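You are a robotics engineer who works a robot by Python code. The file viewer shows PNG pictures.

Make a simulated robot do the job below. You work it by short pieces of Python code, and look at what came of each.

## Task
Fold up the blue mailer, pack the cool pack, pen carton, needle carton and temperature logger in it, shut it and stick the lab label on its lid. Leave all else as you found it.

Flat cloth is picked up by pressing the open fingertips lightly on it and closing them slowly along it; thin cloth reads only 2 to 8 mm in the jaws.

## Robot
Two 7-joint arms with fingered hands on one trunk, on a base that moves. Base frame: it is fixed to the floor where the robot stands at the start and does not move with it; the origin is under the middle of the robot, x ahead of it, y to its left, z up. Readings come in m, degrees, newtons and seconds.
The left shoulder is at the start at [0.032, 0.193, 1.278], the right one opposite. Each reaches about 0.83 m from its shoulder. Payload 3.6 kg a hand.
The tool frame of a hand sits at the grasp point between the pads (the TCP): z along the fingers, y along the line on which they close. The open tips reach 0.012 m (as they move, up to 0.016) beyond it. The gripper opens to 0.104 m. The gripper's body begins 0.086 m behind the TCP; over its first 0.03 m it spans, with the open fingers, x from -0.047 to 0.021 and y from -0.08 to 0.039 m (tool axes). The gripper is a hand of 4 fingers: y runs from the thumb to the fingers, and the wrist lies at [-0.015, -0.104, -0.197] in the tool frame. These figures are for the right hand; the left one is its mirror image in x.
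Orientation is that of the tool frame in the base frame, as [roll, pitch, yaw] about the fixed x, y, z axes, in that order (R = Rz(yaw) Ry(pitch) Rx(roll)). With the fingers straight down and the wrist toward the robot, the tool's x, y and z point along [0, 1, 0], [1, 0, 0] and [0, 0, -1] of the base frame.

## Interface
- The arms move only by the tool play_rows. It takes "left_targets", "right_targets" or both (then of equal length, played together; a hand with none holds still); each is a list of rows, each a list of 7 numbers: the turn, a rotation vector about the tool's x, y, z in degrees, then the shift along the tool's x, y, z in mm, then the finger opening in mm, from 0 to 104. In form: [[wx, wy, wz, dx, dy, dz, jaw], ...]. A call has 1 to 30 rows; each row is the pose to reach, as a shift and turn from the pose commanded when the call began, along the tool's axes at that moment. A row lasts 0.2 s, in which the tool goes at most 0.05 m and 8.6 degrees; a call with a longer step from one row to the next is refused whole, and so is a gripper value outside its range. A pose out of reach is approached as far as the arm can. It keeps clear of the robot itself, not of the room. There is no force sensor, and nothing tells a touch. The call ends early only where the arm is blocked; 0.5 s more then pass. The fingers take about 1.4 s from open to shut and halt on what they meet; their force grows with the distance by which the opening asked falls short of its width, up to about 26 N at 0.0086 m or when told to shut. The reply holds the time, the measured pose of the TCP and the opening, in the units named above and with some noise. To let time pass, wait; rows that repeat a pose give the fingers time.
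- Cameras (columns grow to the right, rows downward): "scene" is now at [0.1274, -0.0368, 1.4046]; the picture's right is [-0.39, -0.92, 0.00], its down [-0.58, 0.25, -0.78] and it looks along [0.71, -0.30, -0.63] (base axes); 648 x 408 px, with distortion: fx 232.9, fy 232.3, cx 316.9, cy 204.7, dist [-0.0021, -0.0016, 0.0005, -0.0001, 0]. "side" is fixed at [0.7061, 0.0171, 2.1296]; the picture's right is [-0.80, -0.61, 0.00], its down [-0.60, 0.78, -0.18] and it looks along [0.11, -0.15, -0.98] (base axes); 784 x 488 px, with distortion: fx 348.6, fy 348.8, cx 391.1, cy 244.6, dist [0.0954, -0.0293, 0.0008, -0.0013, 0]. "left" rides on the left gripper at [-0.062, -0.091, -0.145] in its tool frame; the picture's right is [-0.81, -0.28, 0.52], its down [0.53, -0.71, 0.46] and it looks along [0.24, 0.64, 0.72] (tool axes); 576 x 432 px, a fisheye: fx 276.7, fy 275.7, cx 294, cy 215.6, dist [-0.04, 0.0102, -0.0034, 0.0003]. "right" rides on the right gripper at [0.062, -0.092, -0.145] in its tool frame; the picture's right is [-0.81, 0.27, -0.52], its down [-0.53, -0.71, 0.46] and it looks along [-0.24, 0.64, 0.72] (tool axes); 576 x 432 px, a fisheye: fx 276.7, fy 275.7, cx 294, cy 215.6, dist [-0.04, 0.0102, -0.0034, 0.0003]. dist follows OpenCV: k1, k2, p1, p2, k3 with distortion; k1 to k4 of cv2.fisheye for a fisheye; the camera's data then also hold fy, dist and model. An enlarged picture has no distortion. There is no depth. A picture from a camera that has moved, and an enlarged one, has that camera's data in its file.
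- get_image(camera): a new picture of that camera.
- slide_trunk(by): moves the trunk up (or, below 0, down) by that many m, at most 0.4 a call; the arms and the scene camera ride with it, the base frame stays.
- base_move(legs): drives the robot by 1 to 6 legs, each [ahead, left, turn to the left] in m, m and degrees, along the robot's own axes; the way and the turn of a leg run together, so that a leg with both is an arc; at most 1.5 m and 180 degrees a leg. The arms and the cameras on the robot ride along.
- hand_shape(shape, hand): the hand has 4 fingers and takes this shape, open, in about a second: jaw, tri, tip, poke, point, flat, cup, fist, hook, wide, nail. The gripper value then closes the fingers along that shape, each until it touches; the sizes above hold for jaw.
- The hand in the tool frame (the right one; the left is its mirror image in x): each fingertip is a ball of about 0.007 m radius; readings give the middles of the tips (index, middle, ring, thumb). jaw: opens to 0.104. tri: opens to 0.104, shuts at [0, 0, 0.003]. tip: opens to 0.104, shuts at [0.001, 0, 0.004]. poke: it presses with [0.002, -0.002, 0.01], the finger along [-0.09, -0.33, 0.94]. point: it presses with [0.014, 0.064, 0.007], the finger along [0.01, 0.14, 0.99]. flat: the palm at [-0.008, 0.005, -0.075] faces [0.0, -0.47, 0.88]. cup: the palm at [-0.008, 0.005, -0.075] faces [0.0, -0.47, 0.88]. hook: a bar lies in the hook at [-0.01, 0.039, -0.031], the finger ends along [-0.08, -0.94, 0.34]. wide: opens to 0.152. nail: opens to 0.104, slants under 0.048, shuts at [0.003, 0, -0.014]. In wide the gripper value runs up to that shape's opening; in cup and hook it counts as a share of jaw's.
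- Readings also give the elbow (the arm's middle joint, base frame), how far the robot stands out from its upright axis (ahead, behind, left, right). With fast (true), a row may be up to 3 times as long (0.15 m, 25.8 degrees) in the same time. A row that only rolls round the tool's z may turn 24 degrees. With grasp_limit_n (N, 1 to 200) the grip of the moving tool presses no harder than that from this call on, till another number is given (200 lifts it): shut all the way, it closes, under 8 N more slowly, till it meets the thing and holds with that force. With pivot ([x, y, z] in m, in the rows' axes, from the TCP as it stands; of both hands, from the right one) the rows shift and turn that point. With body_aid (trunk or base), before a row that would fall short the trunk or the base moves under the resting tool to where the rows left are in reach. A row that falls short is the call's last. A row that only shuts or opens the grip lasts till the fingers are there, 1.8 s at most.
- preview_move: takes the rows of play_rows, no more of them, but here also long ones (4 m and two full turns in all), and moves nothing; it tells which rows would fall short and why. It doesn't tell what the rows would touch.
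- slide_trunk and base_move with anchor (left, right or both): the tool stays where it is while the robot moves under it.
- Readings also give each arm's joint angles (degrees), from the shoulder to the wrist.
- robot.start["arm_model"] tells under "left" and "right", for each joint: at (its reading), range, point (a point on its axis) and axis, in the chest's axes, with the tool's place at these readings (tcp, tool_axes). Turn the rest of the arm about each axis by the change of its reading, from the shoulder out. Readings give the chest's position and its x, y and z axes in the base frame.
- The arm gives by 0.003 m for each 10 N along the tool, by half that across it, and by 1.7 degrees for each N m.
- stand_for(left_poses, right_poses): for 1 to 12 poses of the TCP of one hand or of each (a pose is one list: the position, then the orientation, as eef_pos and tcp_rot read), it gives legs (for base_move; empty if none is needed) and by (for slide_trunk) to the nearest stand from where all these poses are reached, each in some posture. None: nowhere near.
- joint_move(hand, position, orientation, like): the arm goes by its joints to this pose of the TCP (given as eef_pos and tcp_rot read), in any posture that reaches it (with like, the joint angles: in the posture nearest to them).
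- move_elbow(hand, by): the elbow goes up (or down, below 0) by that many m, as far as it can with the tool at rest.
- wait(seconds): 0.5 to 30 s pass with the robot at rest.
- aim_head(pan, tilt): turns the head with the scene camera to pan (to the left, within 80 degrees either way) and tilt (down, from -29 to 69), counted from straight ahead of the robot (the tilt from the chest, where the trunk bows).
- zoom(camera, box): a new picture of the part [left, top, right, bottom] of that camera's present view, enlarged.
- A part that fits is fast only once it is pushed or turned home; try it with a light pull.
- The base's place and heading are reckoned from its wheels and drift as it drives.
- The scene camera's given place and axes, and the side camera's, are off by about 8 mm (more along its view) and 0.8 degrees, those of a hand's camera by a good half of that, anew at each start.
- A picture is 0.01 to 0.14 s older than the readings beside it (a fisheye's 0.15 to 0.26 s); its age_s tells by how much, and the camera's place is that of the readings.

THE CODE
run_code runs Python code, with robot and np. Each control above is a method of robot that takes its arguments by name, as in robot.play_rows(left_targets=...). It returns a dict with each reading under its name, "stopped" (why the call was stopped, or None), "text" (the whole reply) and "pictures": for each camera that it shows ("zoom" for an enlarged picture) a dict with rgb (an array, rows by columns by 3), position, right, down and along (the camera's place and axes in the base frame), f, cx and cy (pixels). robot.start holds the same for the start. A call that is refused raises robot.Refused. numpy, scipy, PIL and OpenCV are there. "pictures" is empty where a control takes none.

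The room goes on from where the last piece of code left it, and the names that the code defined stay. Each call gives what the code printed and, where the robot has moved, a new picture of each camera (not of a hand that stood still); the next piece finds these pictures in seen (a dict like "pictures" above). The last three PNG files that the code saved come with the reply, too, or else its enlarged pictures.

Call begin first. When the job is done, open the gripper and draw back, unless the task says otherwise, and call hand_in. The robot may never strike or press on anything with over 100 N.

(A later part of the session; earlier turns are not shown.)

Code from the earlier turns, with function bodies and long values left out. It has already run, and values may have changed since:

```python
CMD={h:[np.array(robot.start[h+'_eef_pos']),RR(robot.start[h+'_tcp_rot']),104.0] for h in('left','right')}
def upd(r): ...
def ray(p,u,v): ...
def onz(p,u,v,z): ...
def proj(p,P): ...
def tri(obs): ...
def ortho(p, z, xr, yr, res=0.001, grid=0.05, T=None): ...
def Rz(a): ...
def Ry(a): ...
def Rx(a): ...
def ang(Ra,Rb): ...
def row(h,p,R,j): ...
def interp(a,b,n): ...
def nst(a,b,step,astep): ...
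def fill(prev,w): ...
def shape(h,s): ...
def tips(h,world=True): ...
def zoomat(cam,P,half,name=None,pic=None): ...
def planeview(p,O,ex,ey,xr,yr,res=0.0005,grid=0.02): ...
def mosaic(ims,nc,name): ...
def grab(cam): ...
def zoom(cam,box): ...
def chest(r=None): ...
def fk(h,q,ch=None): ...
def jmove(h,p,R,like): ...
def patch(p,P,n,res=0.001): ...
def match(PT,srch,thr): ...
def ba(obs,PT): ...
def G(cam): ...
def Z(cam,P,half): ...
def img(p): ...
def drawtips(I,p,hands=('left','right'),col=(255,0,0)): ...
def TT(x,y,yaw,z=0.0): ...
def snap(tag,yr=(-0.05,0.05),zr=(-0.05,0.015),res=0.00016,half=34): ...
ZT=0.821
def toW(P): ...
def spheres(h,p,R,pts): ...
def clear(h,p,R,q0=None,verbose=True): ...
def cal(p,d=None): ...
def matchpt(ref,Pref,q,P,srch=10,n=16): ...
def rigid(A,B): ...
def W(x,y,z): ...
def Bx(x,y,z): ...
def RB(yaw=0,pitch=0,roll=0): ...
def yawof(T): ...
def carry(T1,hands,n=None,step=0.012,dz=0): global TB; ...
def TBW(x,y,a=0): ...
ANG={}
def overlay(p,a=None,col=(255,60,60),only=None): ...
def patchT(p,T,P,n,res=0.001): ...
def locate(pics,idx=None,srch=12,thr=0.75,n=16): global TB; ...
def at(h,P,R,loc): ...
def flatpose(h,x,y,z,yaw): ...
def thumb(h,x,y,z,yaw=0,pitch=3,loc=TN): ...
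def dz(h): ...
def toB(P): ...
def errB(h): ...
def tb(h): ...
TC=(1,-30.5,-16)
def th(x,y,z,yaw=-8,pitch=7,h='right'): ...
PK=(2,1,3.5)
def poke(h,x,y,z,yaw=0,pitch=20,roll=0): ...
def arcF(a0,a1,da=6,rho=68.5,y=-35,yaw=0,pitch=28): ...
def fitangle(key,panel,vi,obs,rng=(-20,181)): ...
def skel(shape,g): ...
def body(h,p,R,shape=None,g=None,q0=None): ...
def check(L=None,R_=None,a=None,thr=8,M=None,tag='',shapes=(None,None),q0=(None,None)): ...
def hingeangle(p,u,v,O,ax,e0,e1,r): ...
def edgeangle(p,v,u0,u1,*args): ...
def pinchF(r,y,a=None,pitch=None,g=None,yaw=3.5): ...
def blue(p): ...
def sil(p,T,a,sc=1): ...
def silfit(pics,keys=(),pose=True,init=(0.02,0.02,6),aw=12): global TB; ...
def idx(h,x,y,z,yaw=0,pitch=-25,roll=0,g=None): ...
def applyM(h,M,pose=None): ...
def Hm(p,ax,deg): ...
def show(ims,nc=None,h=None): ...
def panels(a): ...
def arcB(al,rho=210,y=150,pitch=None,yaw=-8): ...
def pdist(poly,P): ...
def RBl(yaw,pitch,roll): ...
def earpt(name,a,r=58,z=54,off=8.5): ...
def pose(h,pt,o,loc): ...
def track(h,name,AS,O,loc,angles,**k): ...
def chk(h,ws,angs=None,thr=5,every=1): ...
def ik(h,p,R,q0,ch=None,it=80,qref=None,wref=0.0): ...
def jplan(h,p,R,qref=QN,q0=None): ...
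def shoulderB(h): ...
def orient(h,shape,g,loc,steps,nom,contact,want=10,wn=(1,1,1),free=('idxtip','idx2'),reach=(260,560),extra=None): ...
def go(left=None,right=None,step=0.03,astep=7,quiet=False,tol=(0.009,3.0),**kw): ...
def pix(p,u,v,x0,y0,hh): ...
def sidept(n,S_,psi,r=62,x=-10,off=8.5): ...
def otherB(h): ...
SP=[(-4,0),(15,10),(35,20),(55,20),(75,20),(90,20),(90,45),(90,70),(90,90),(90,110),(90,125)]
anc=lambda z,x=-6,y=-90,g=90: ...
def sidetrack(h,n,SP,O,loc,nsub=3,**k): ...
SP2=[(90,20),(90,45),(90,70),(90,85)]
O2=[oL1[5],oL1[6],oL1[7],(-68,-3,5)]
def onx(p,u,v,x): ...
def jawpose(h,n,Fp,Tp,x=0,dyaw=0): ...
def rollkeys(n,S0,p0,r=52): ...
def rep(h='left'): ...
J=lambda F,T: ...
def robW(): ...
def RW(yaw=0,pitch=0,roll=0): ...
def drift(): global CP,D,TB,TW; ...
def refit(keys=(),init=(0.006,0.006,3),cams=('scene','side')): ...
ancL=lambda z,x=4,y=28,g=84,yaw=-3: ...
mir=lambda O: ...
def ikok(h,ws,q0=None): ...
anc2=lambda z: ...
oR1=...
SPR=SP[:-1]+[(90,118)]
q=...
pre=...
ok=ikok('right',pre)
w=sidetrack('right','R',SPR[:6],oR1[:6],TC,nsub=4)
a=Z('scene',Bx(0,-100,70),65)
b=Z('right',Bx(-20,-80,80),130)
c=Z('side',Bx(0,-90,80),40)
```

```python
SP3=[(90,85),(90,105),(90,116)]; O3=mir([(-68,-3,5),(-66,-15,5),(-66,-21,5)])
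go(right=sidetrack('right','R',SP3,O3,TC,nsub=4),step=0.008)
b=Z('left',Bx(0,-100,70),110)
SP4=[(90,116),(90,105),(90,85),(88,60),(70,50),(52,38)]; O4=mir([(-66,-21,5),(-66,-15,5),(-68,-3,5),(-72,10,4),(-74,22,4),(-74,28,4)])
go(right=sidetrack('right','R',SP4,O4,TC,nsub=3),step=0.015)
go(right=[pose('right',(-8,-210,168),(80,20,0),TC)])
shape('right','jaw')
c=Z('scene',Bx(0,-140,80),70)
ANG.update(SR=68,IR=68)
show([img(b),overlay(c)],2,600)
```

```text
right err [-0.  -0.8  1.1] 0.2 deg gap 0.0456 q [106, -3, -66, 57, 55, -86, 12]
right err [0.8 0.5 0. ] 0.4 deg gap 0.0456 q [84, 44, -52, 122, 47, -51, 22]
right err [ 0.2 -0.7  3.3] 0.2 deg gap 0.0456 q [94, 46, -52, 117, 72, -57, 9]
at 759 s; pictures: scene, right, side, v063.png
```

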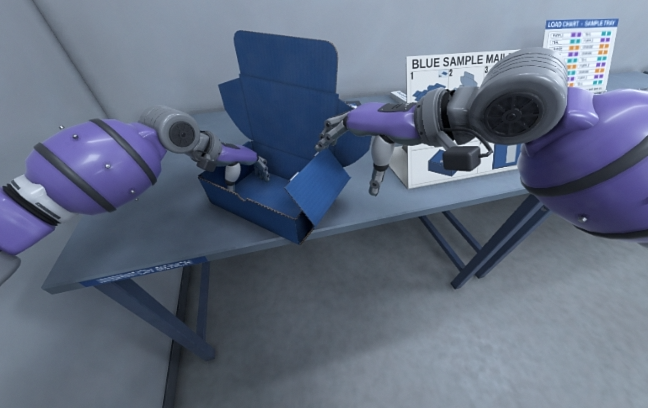

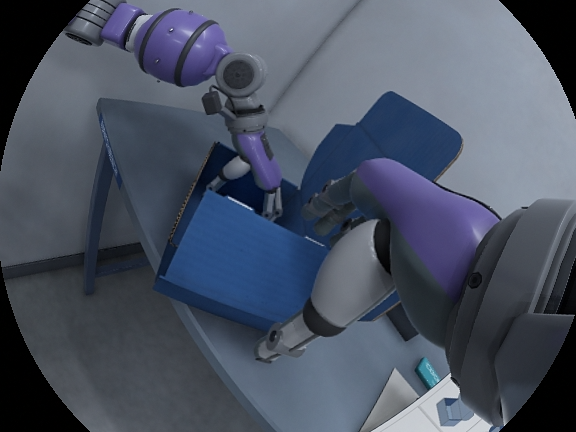

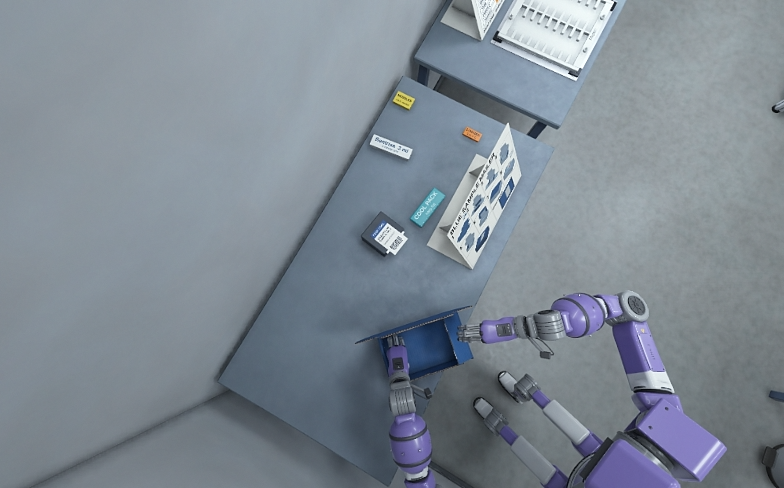

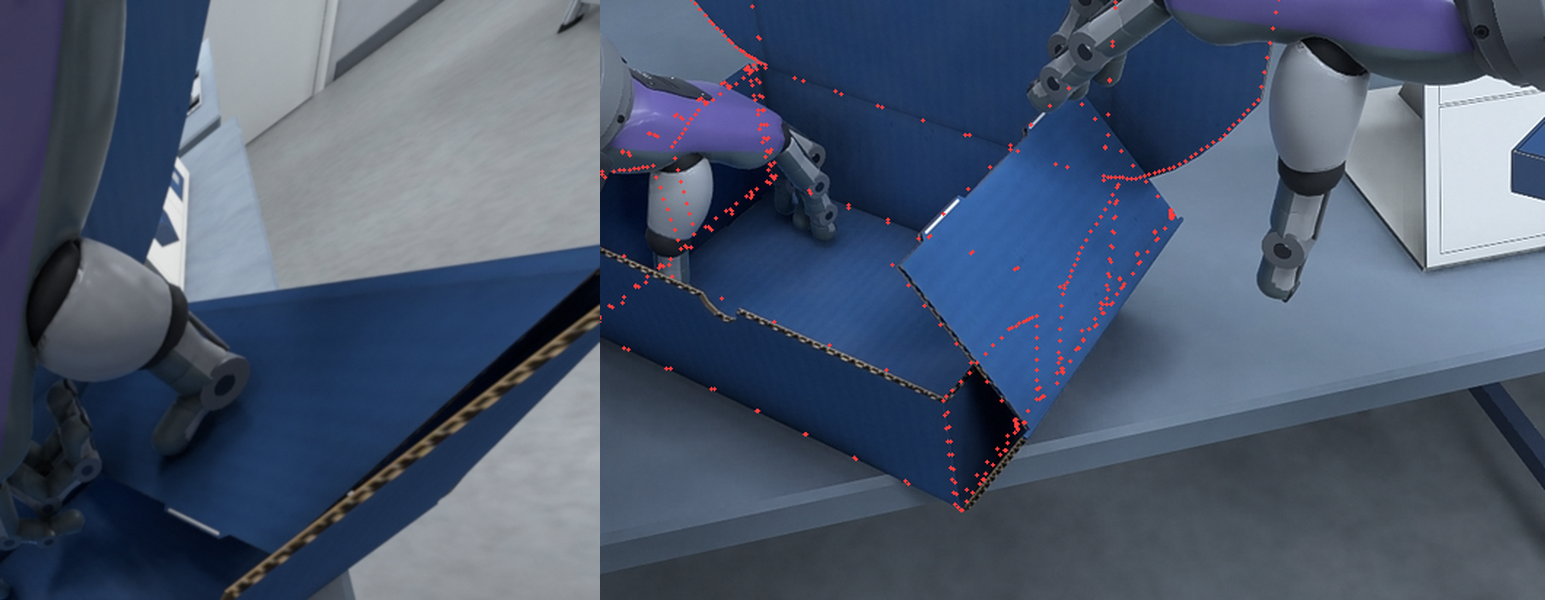

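```python
KR=rollkeys('R',66,70,r=58)[:7]
JR=lambda F,T:jawpose('right','R',(-F[0],F[1]),(-T[0],T[1]),x=-10)
WR=[jawpose('right','R',Fp,T,x=-10) for _,_,Fp,T in KR]+[JR((87,34),(134.3,42)),JR((94,30.5),(134.3,40))]
q=(None,None)
for (S_,ps_,Fp,T),w in zip(KR,WR):
    print(Fp.round(),T.round(),round(w[2]),end=' '); q=check(None,w,dict(ANG,SR=S_,IR=ps_),thr=3,q0=q)
ok=ikok('right',WR); print(ok); assert ok
go(right=[WR[0]],step=0.015)
go(right=WR[1:],step=0.006,grasp_limit_n=200); rep('right')
ANG.update(SR=90,IR=162)
a=Z('scene',Bx(0,-100,60),60); b=Z('left',Bx(0,-100,35),85)
show([drawtips(overlay(a),a,('right',)),img(b)],2,600)
```

```text
[-132.  140.] [-238.  117.] 92  R q=[96, 44, -56, 111, 82, -62, -5]
[-123.  130.] [-224.  108.] 88  R q=[95, 43, -57, 110, 80, -61, -5] |IR:midtip 1,idxtip 2
[-71. 117.] [-162.   98.] 78  R q=[97, 33, -60, 102, 75, -60, -3] |IR:midtip 1,idxtip 1
[-64.  97.] [-143   80] 66  R q=[96, 31, -61, 99, 73, -58, -4] |IR:midtip 0,idxtip 1
[-63.  81.] [-135   68] 58  R q=[96, 29, -63, 97, 72, -58, -5] |FR:thbtip 3 |SR:thbtip 2 |IR:midtip 0,idxtip 1
[-68.  61.] [-134.   57.] 51  R q=[98, 26, -65, 94, 72, -64, -4] |FR:thbtip 2 |SR:thbtip 2 |IR:midtip 0,idxtip 1
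[-80.  44.] [-134.   46.] 39  R q=[100, 24, -68, 91, 72, -68, -4] |FR:thbtip 2 |SR:thbtip 2,thb2 3 |IR:midtip 0,idxtip 1
True
right err [ 0.8 -1.   1.1] 0.4 deg gap 0.0924 q [95, 44, -55, 111, 82, -62, -6]
right err [-0.2 -1.   1.4] 0.4 deg gap 0.0309 q [104, 19, -72, 83, 73, -76, -4]
gap 30.9 F [[-93.1, 32.1], [-93.6, 31.0], [-94.5, 35.0]] T [-132.6, 41.4] err [-0.2 -1.   1.4] 0.4 anchor [1.6 0.5 9.7]
at 766 s; pictures: scene, right, side, v064.png
```

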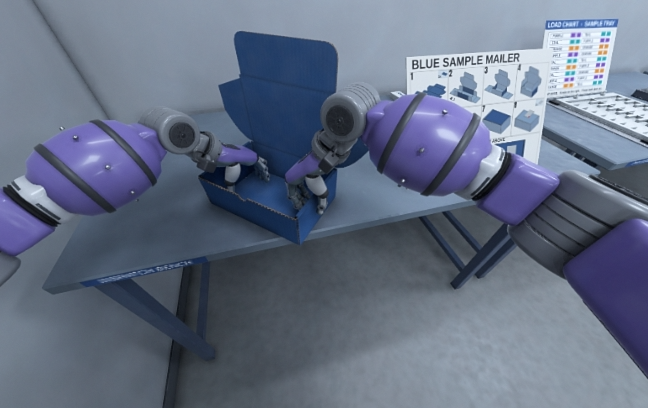

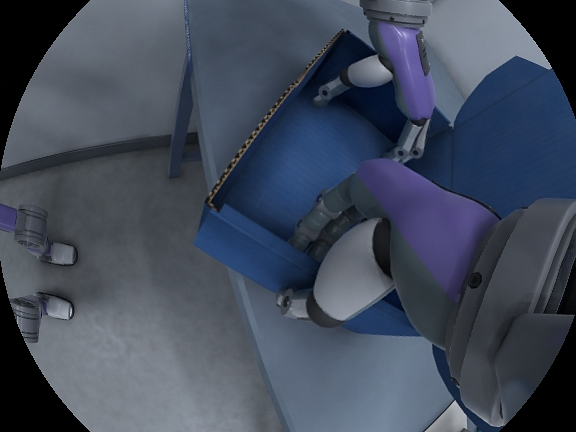

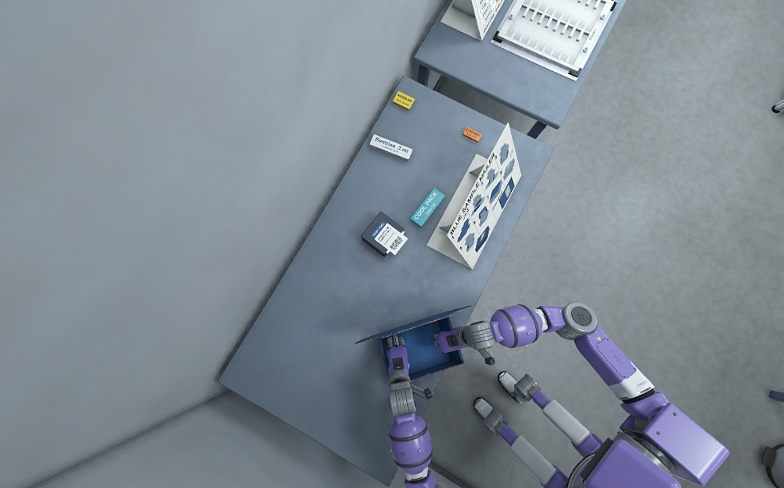

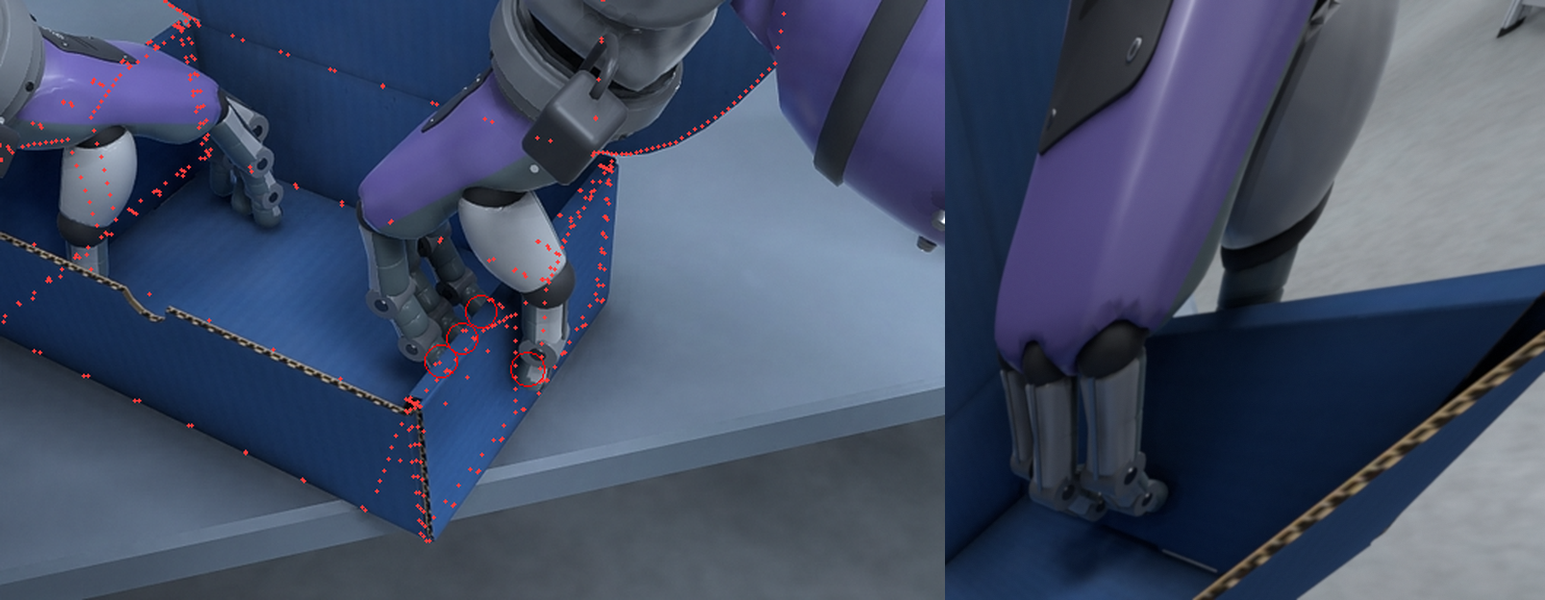

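```python
for F_,T_ in [((100,30.5),(134.5,38)),((106,31.5),(134.3,36.5)),((112,32.5),(134.3,35.5))]:
    go(right=[JR(F_,T_)],step=0.004,tol=(0.015,4),quiet=True); rep('right')
go(right=[(None,None,0)],tol=(0.015,4),quiet=True); upd(robot.wait(seconds=0.6)); rep('right')
b=Z('left',Bx(0,-119,20),60); b1=Z('left',Bx(-35,-119,4),22); d=Z('side',Bx(0,-110,40),28)
show([img(b),img(b1),img(d)],3,520)
```

```text
gap 26.3 F [[-96.0, 31.5], [-94.9, 31.6], [-95.9, 36.1]] T [-132.0, 41.5] err [0.6 0.9 2.8] 0.6 anchor [1.6 0.6 9.7]
gap 24.1 F [[-98.2, 33.5], [-98.5, 33.2], [-99.4, 37.9]] T [-132.1, 41.8] err [0.1 1.5 4.2] 0.8 anchor [1.5 0.7 9.6]
gap 22.5 F [[-105.9, 34.3], [-105.7, 34.6], [-104.9, 37.9]] T [-132.4, 40.4] err [1.1 0.7 2. ] 0.3 anchor [ 1.9 -0.2  9.5]
gap 13.6 F [[-113.4, 33.5], [-111.9, 35.6], [-112.2, 38.2]] T [-132.0, 38.3] err [ 0.6 -1.   1.8] 0.1 anchor [1.5 0.1 9.5]
at 770 s; pictures: scene, right, side, v065.png
```

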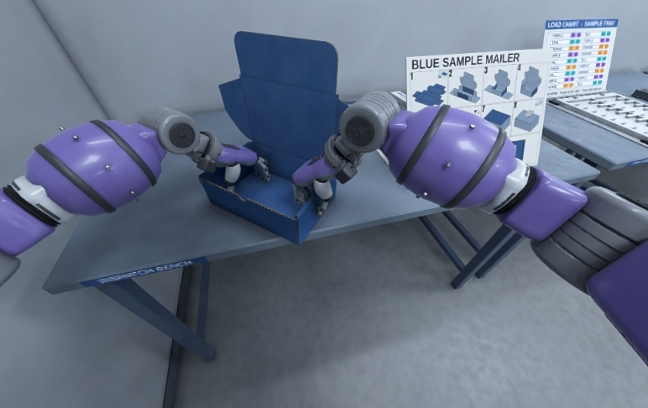

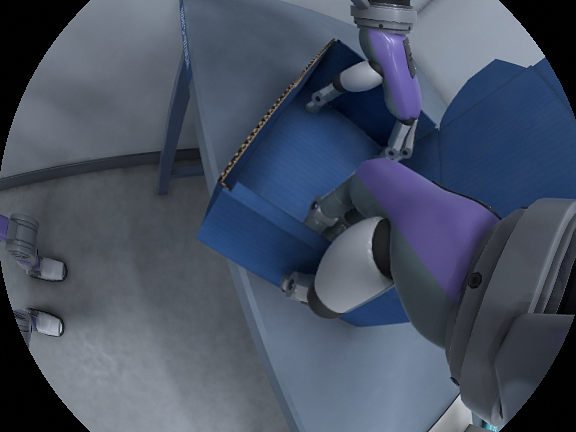

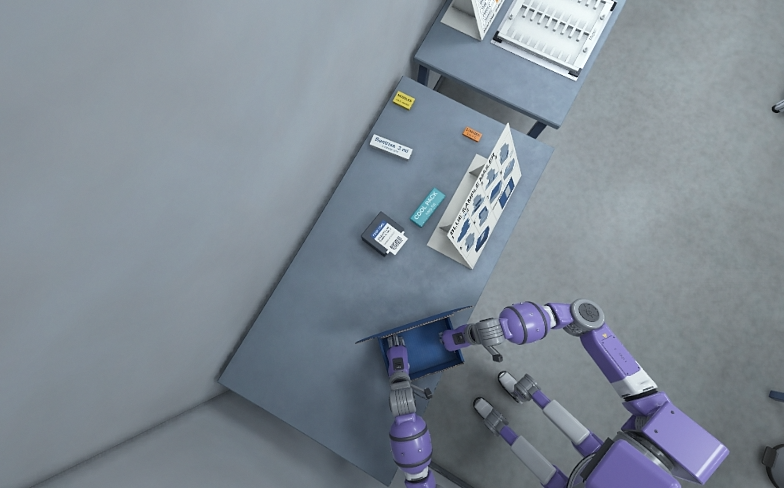

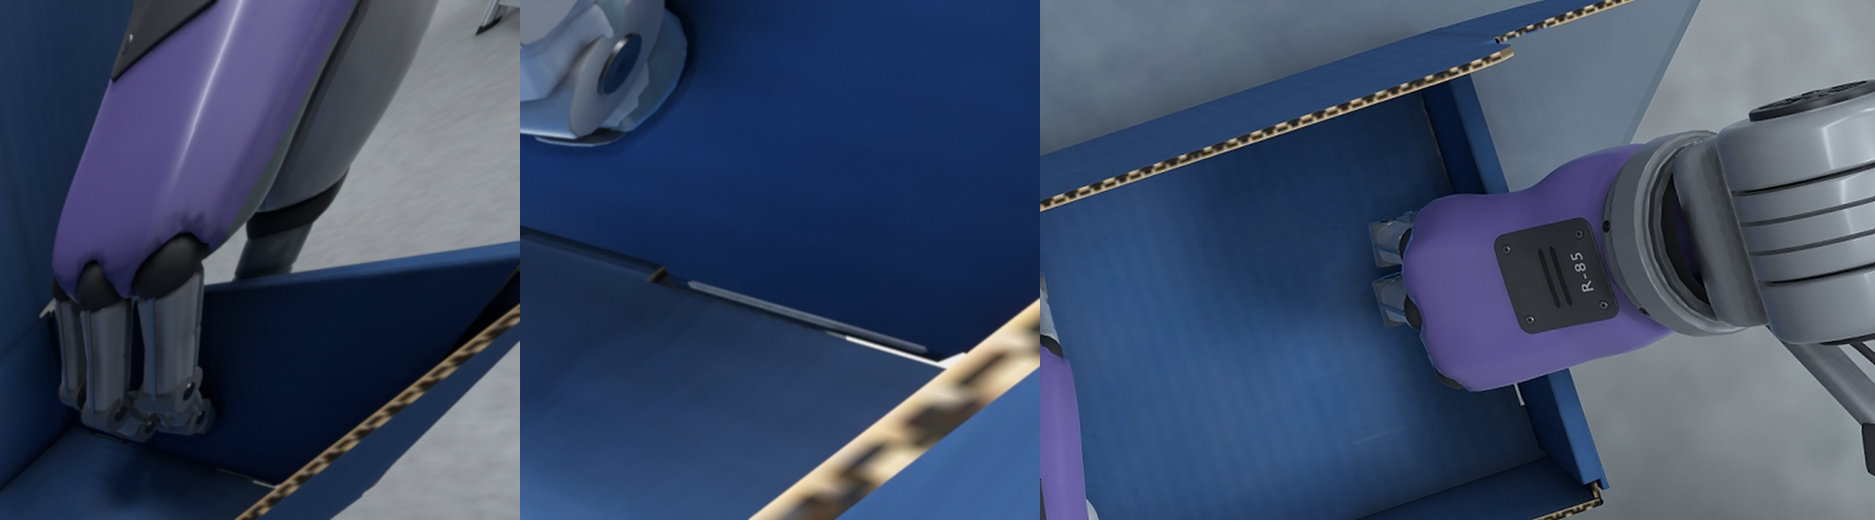

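```python
p,R,_=CMD['right']
go(right=[(p-[0,0,0.002],None,None)],tol=(0.015,4),quiet=True); rep('right')
go(right=[(p,None,12)],tol=(0.015,4),quiet=True); rep('right')
go(right=[(p,None,20)],tol=(0.015,4),quiet=True); rep('right')
go(right=[(p,None,32)],tol=(0.015,4),quiet=True); rep('right')
go(right=[(p,None,50)],tol=(0.015,4),quiet=True); upd(robot.wait(seconds=1.0))
b1=Z('left',Bx(-35,-119,4),22)
go(right=[(Bx(-10,-122,60),RB(90,0),50),(Bx(-10,-125,135),RB(90,5),50)],step=0.015)
ANG.update(SR=90,IR=180,FR=90,BR=90)
b=Z('left',Bx(0,-119,40),80); b2=Z('right',Bx(0,60,30),110); d=Z('side',Bx(0,-30,40),45)
show([img(b1),img(b),img(b2),img(d)],2,560)
```

```text
gap 13.6 F [[-113.2, 33.2], [-112.2, 34.7], [-111.7, 38.6]] T [-131.8, 38.0] err [ 0.7 -0.8  3.5] 0.2 anchor [1.4 0.1 9.8]
gap 12.6 F [[-113.6, 33.6], [-112.2, 33.7], [-110.6, 37.4]] T [-133.8, 37.3] err [-0.6 -0.8  0.6] 0.1 anchor [1.3 0.4 9.7]
gap 18.4 F [[-109.4, 31.8], [-108.7, 33.7], [-108.8, 36.3]] T [-137.2, 37.8] err [-0.1 -1.2  0.7] 0.2 anchor [ 1.5 -0.   9.8]
gap 31.1 F [[-101.6, 30.7], [-102.6, 32.1], [-101.7, 34.6]] T [-146.8, 38.1] err [-0.1 -1.1  0.9] 0.2 anchor [1.4 0.1 9.7]
right err [-0.5  0.   1.6] 0.5 deg gap 0.0489 q [103, 30, -60, 99, 78, -70, -2]
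at 777 s; pictures: scene, right, side, v066.png
```

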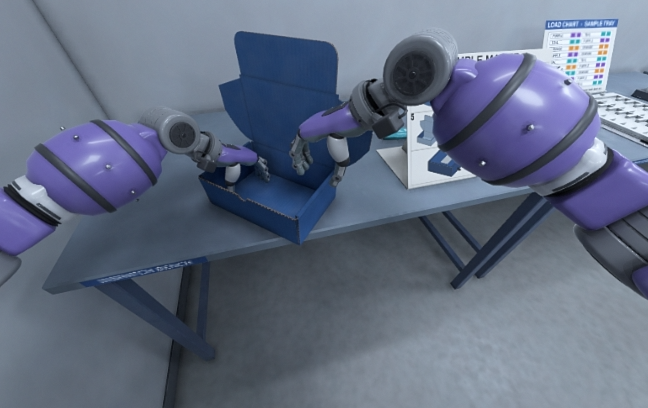

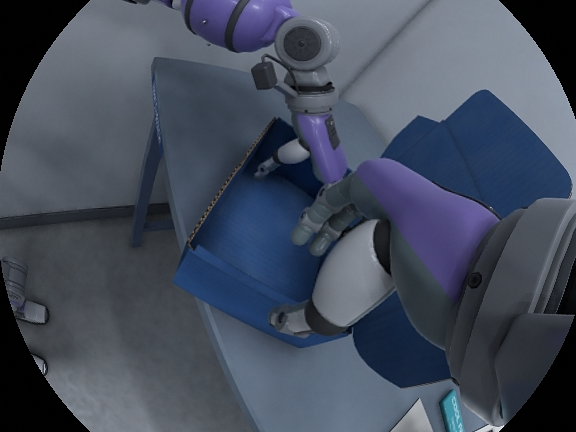

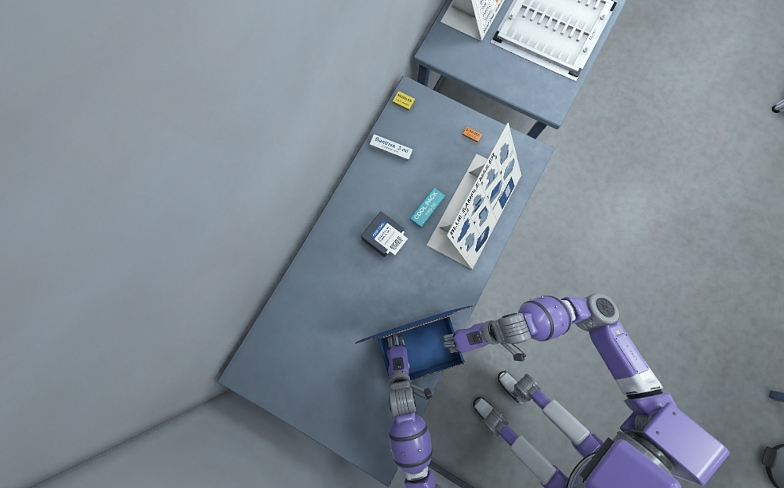

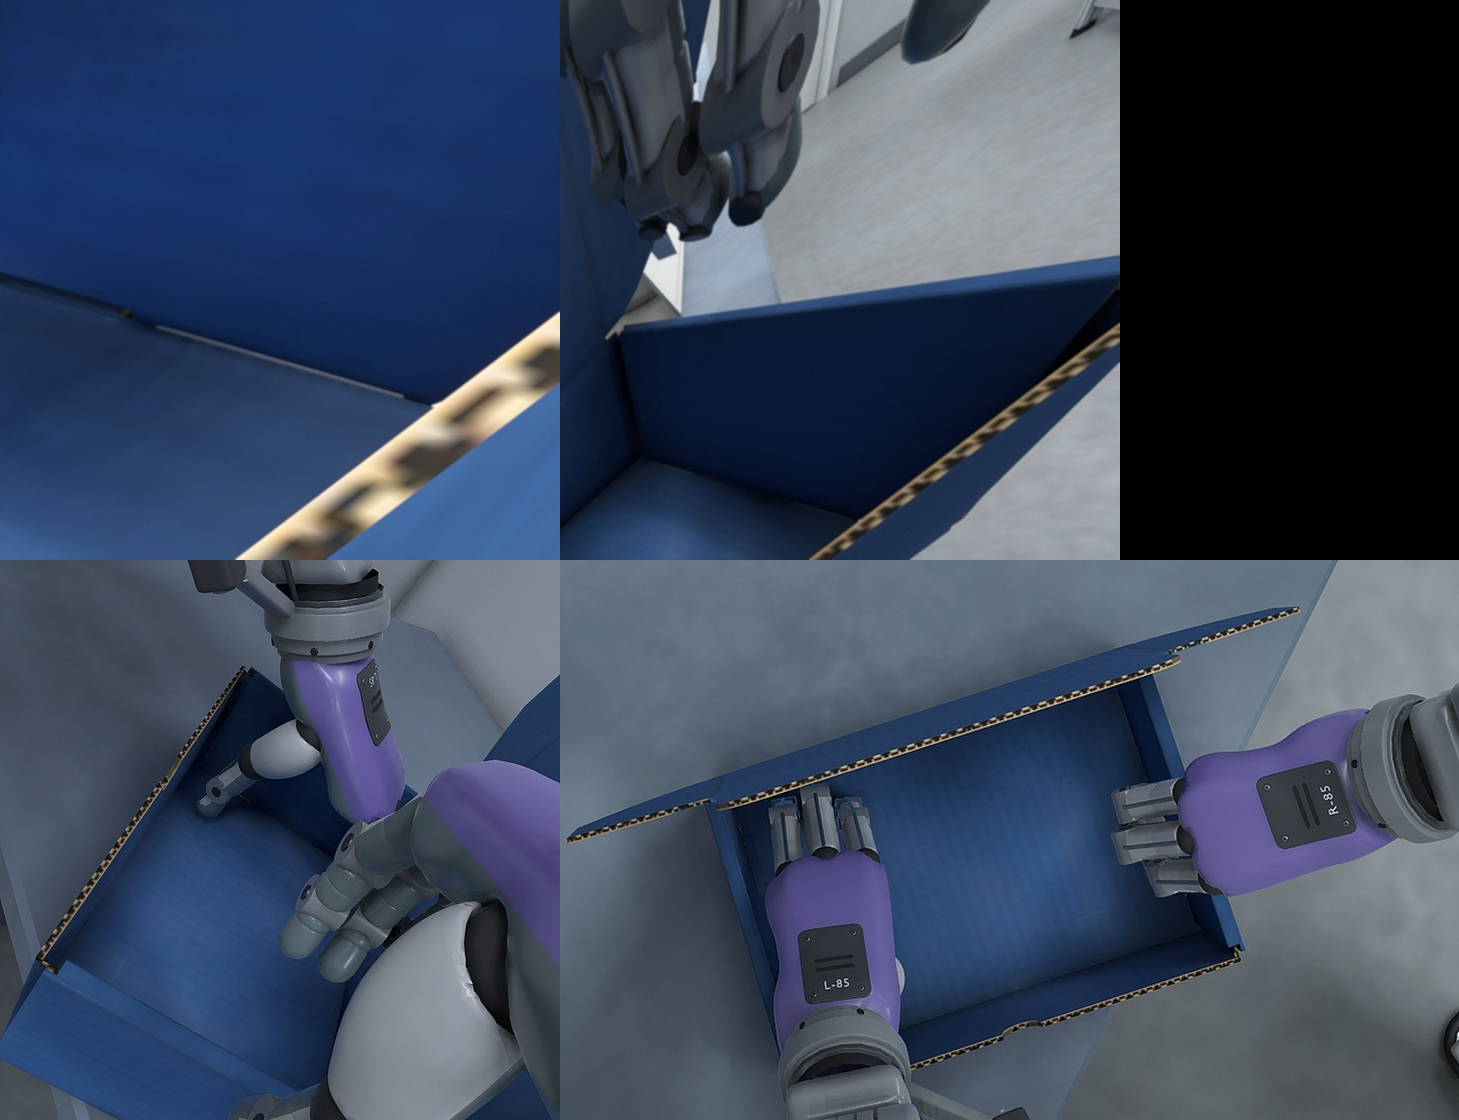

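```python
go(right=[(Bx(0,-260,150),RB(80,30),50)]); shape('right','poke')
silfit([Z('scene',Bx(0,0,140),115),G('right'),G('left')],keys=('B','lid','tuck','DR'),init=(0.002,0.002,1),aw=3)
def dustpt(n,a,s=48,r=45,off=8.3):
    sg=1 if n=='L' else -1; T=panels(a)[1]['D'+n]
    return (T@[165+s,sg*(114+r),1.2-off,1])[:3]
TH=[-12,0,15,30,45,60,75,90,110,125]; PH=[0,0,8,13,14,13,11,9,3,-2]
lid0=ANG['lid']
stD=[(dustpt('R',dict(ANG,DR=t,lid=lid0+f)),dict(ANG,DR=max(t,0),lid=lid0+f)) for t,f in zip(TH,PH)]
oDR=orient('right','poke',0,PK,stD,lambda k:(100-k*3.5,50,0),('DR',),extra=otherB('left'),reach=(280,560))
q=(None,None)
for (pt,a_),o in zip(stD,oDR): q=check(None,pose('right',pt,o,PK),a_,thr=5,q0=q,tag=a_['DR'])
c=Z('scene',W(0.13,-0.98,ZT+0.13),72)
show([img(c)],1,1000)
```

```text
right err [1.1 0.5 1.1] 0.2 deg gap 0.049 q [76, 68, -44, 126, 85, -35, -6]
silfit W [ 0.1166 -0.4293] yaw -44.7 {'B': 87.0, 'lid': 3.0, 'tuck': 2.3, 'DR': 3.8}
0 [104, -156, 132] [100, 50, 0] DR idx1 10.0 reach 525
1 [95, -159, 132] [97, 52, 15] DR idx1 6.8 reach 560
2 [76, -160, 131] [96, 51, 9] DR idx1 10.0 reach 516
3 [61, -157, 128] [93, 51, 6] DR idx2 10.0 reach 482
4 [50, -152, 125] [90, 50, 4] DR idx2 10.0 reach 456
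5 [42, -144, 123] [87, 50, 2] DR idx2 10.0 reach 436
6 [37, -134, 124] [84, 51, 2] DR idx1 9.9 reach 423
7 [34, -123, 125] [81, 52, 1] DR idx1 9.8 reach 414
8 [39, -107, 130] [77, 53, 0] DR mid1 9.8 reach 408
9 [46, -95, 134] [73, 54, -2] DR ring1 9.8 reach 403
0 R q=[81, 31, -35, 70, 125, -59, -74]
0 R q=[86, 26, -36, 54, 131, -73, -74] |DR:idxtip 2,idx2 2
15 R q=[79, 32, -35, 73, 128, -60, -69] |DR:idxtip 2,idx2 3
30 R q=[74, 36, -35, 85, 125, -49, -66] |DR:idxtip 2,idx2 3
45 R q=[71, 39, -37, 93, 120, -39, -62] |DR:idxtip 2,idx2 3
60 R q=[70, 41, -40, 99, 114, -30, -55] |DR:idxtip 2,idx2 3
75 R q=[71, 42, -45, 102, 108, -22, -49] |DR:idxtip 2,idx2 3
90 R q=[74, 43, -51, 104, 99, -14, -39] |DR:idxtip 2,idx2 3
110 R q=[71, 39, -48, 106, 64, -13, -8] |DR:idxtip 2,idx2 3
125 R q=[64, 30, -37, 107, 46, -21, -2] |DR:idxtip 2,idx2 3
at 780 s; pictures: scene, right, side, v067.png
```

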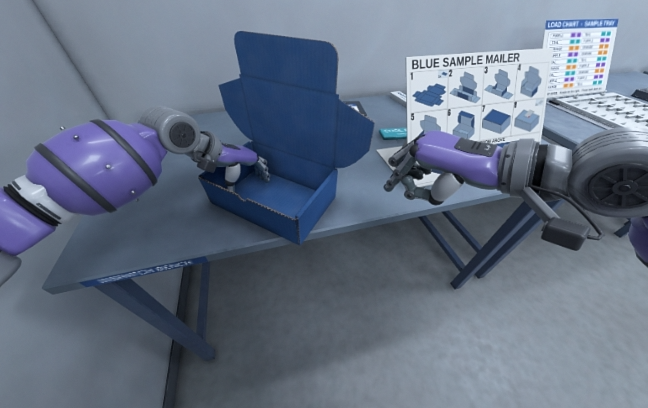

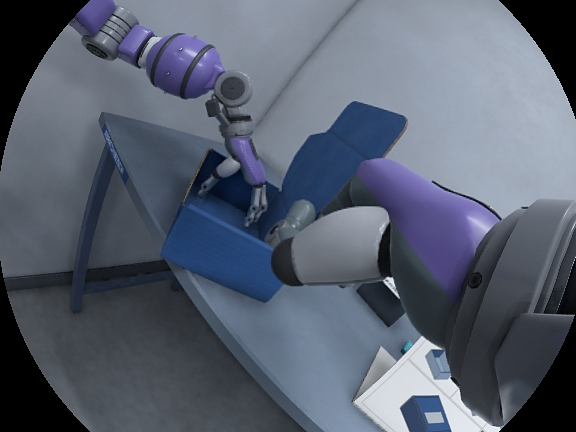

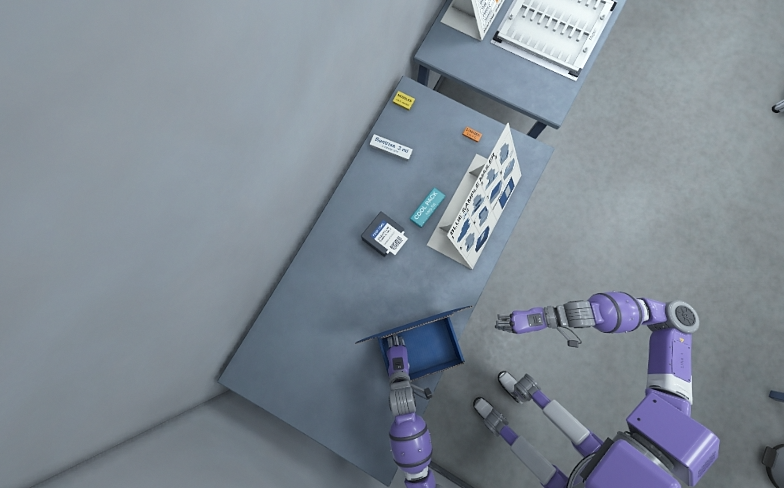

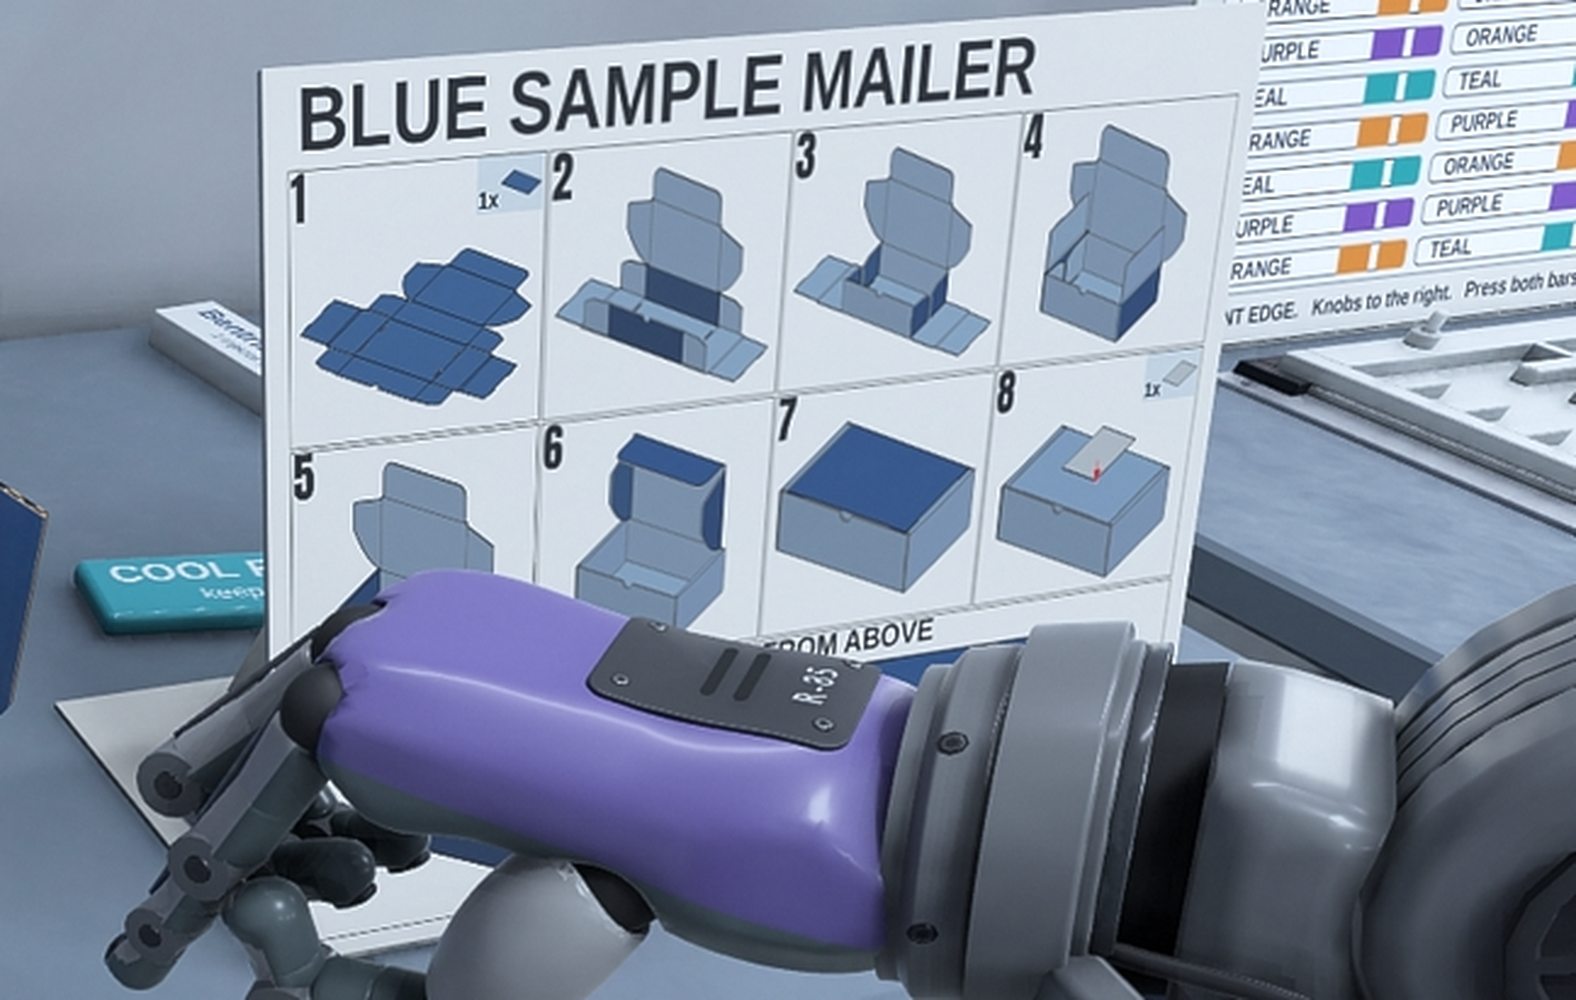

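```python
oDR=np.array([(100,50,4),(100,51,6),(97,51,7),(93,51,6),(90,50,4),(87,50,2),(84,51,2),(81,52,1),(77,53,0),(73,54,-2)],float)
def dusttrack(h,n,O,ths,lid0,**k):
    out=[]
    for t in ths:
        f=np.interp(t,TH,PH); out.append(pose(h,dustpt(n,dict(ANG,**{'D'+n:t,'lid':lid0+f}),**k),[np.interp(t,TH,O[:,i]) for i in range(3)],PK))
    return out
pre=[poke('right',60,-250,135,95,45,2),poke('right',108,-235,132,100,50,4),poke('right',108,-158,132,100,50,4)]
chk('right',pre,thr=10); ok=ikok('right',pre); print(ok); assert ok
go(right=pre,step=0.025)
go(right=dusttrack('right','R',oDR,np.arange(-10,61,5),lid0),step=0.012)
ANG.update(DR=60,lid=lid0+13)
pz=[Z('scene',Bx(0,0,140),115),G('right'),G('left'),Z('side',Bx(30,0,140),60)]
silfit(pz,keys=('B','lid','DR'),pose=False,aw=6)
show([overlay(p) for p in pz],2,560); print(errB('left'))
```

```text
0 R q=[69, 52, -32, 95, 129, -51, -65]
1 R q=[79, 40, -33, 69, 133, -68, -75]
2 R q=[85, 30, -37, 63, 129, -64, -75]
True
right err [ 0.5 -0.6  0.3] 0.5 deg gap 0.0 q [85, 30, -36, 62, 129, -65, -75]
right err [ 1.2 -1.4  1.8] 0.3 deg gap 0.0 q [71, 42, -42, 99, 115, -29, -56]
silfit W [ 0.1166 -0.4293] yaw -44.7 {'B': 90.3, 'lid': 13.0, 'DR': 49.7}
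[2.1 1.  8.5]
at 786 s; pictures: scene, right, side, v068.png
```

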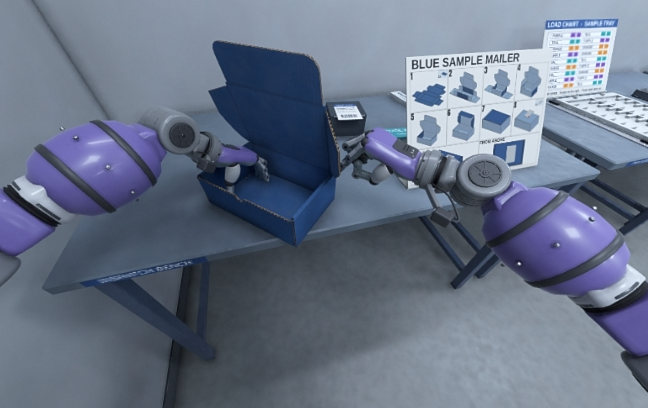

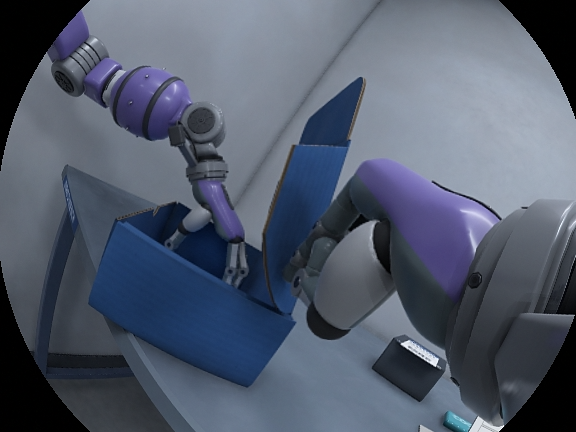

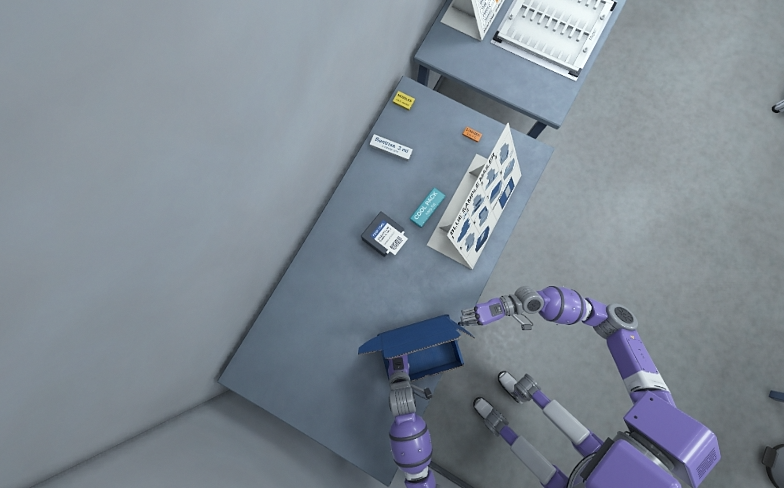

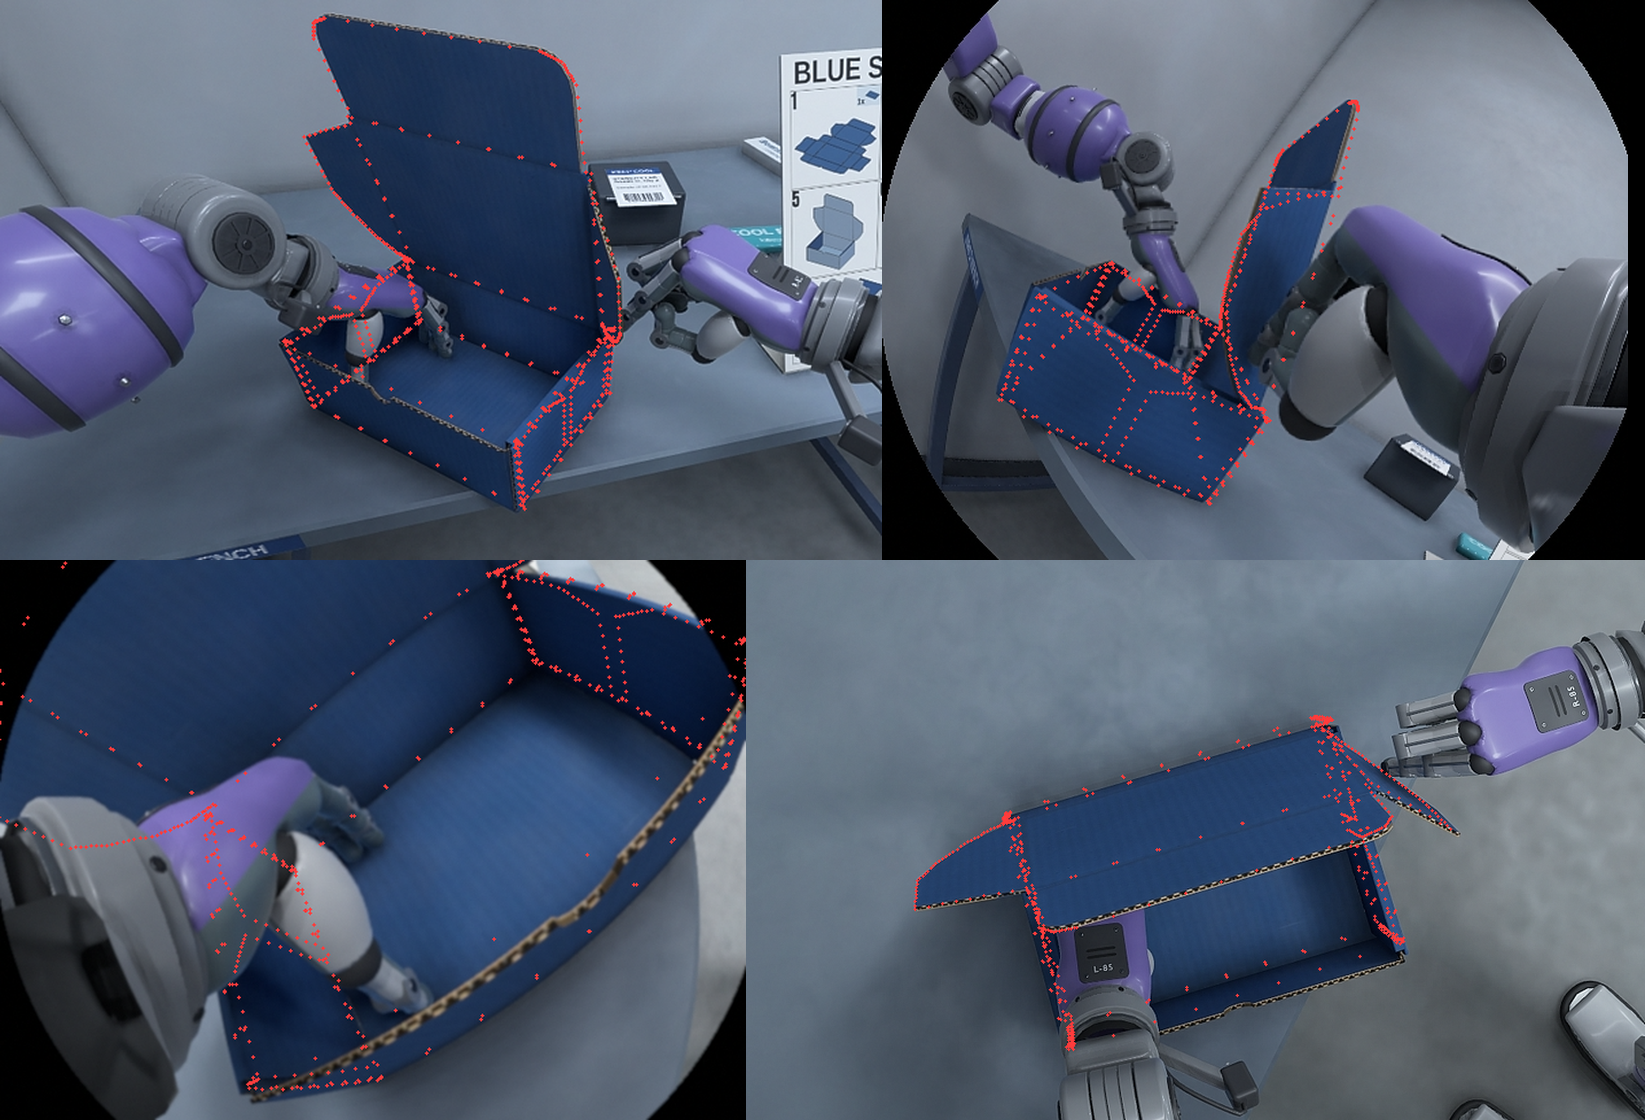

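```python
silfit(pz,keys=('B','lid','DR'),init=(0.002,0.002,1),aw=4)
print(toB(tips('right'))[0], dustpt('R',ANG))
lid0=90-ANG['B']
go(right=dusttrack('right','R',oDR,np.arange(60,101,5),lid0),step=0.012)
ANG.update(DR=100,lid=lid0+6)
pz=[Z('scene',Bx(0,0,140),115),G('right'),Z('side',Bx(30,0,140),60)]
silfit(pz,keys=('B','lid','DR'),init=(0.002,0.002,1),aw=4)
show([overlay(p) for p in pz],3,480); print(errB('left'))
```

```text
silfit W [ 0.114  -0.4256] yaw -46.0 {'B': 89.4, 'lid': 13.4, 'DR': 45.4}
[  50.4086 -146.4207  125.1972] [  46.7634 -151.7062  125.4997]
right err [-0.2 -2.1  1.2] 0.6 deg gap 0.0 q [72, 42, -50, 109, 65, -13, -7]
silfit W [ 0.1126 -0.4215] yaw -47.6 {'B': 89.3, 'lid': 6.6, 'DR': 103.7}
scaled 0.8767881864328565
[1.9 1.2 8.5]
at 789 s; pictures: scene, right, side, v069.png
```

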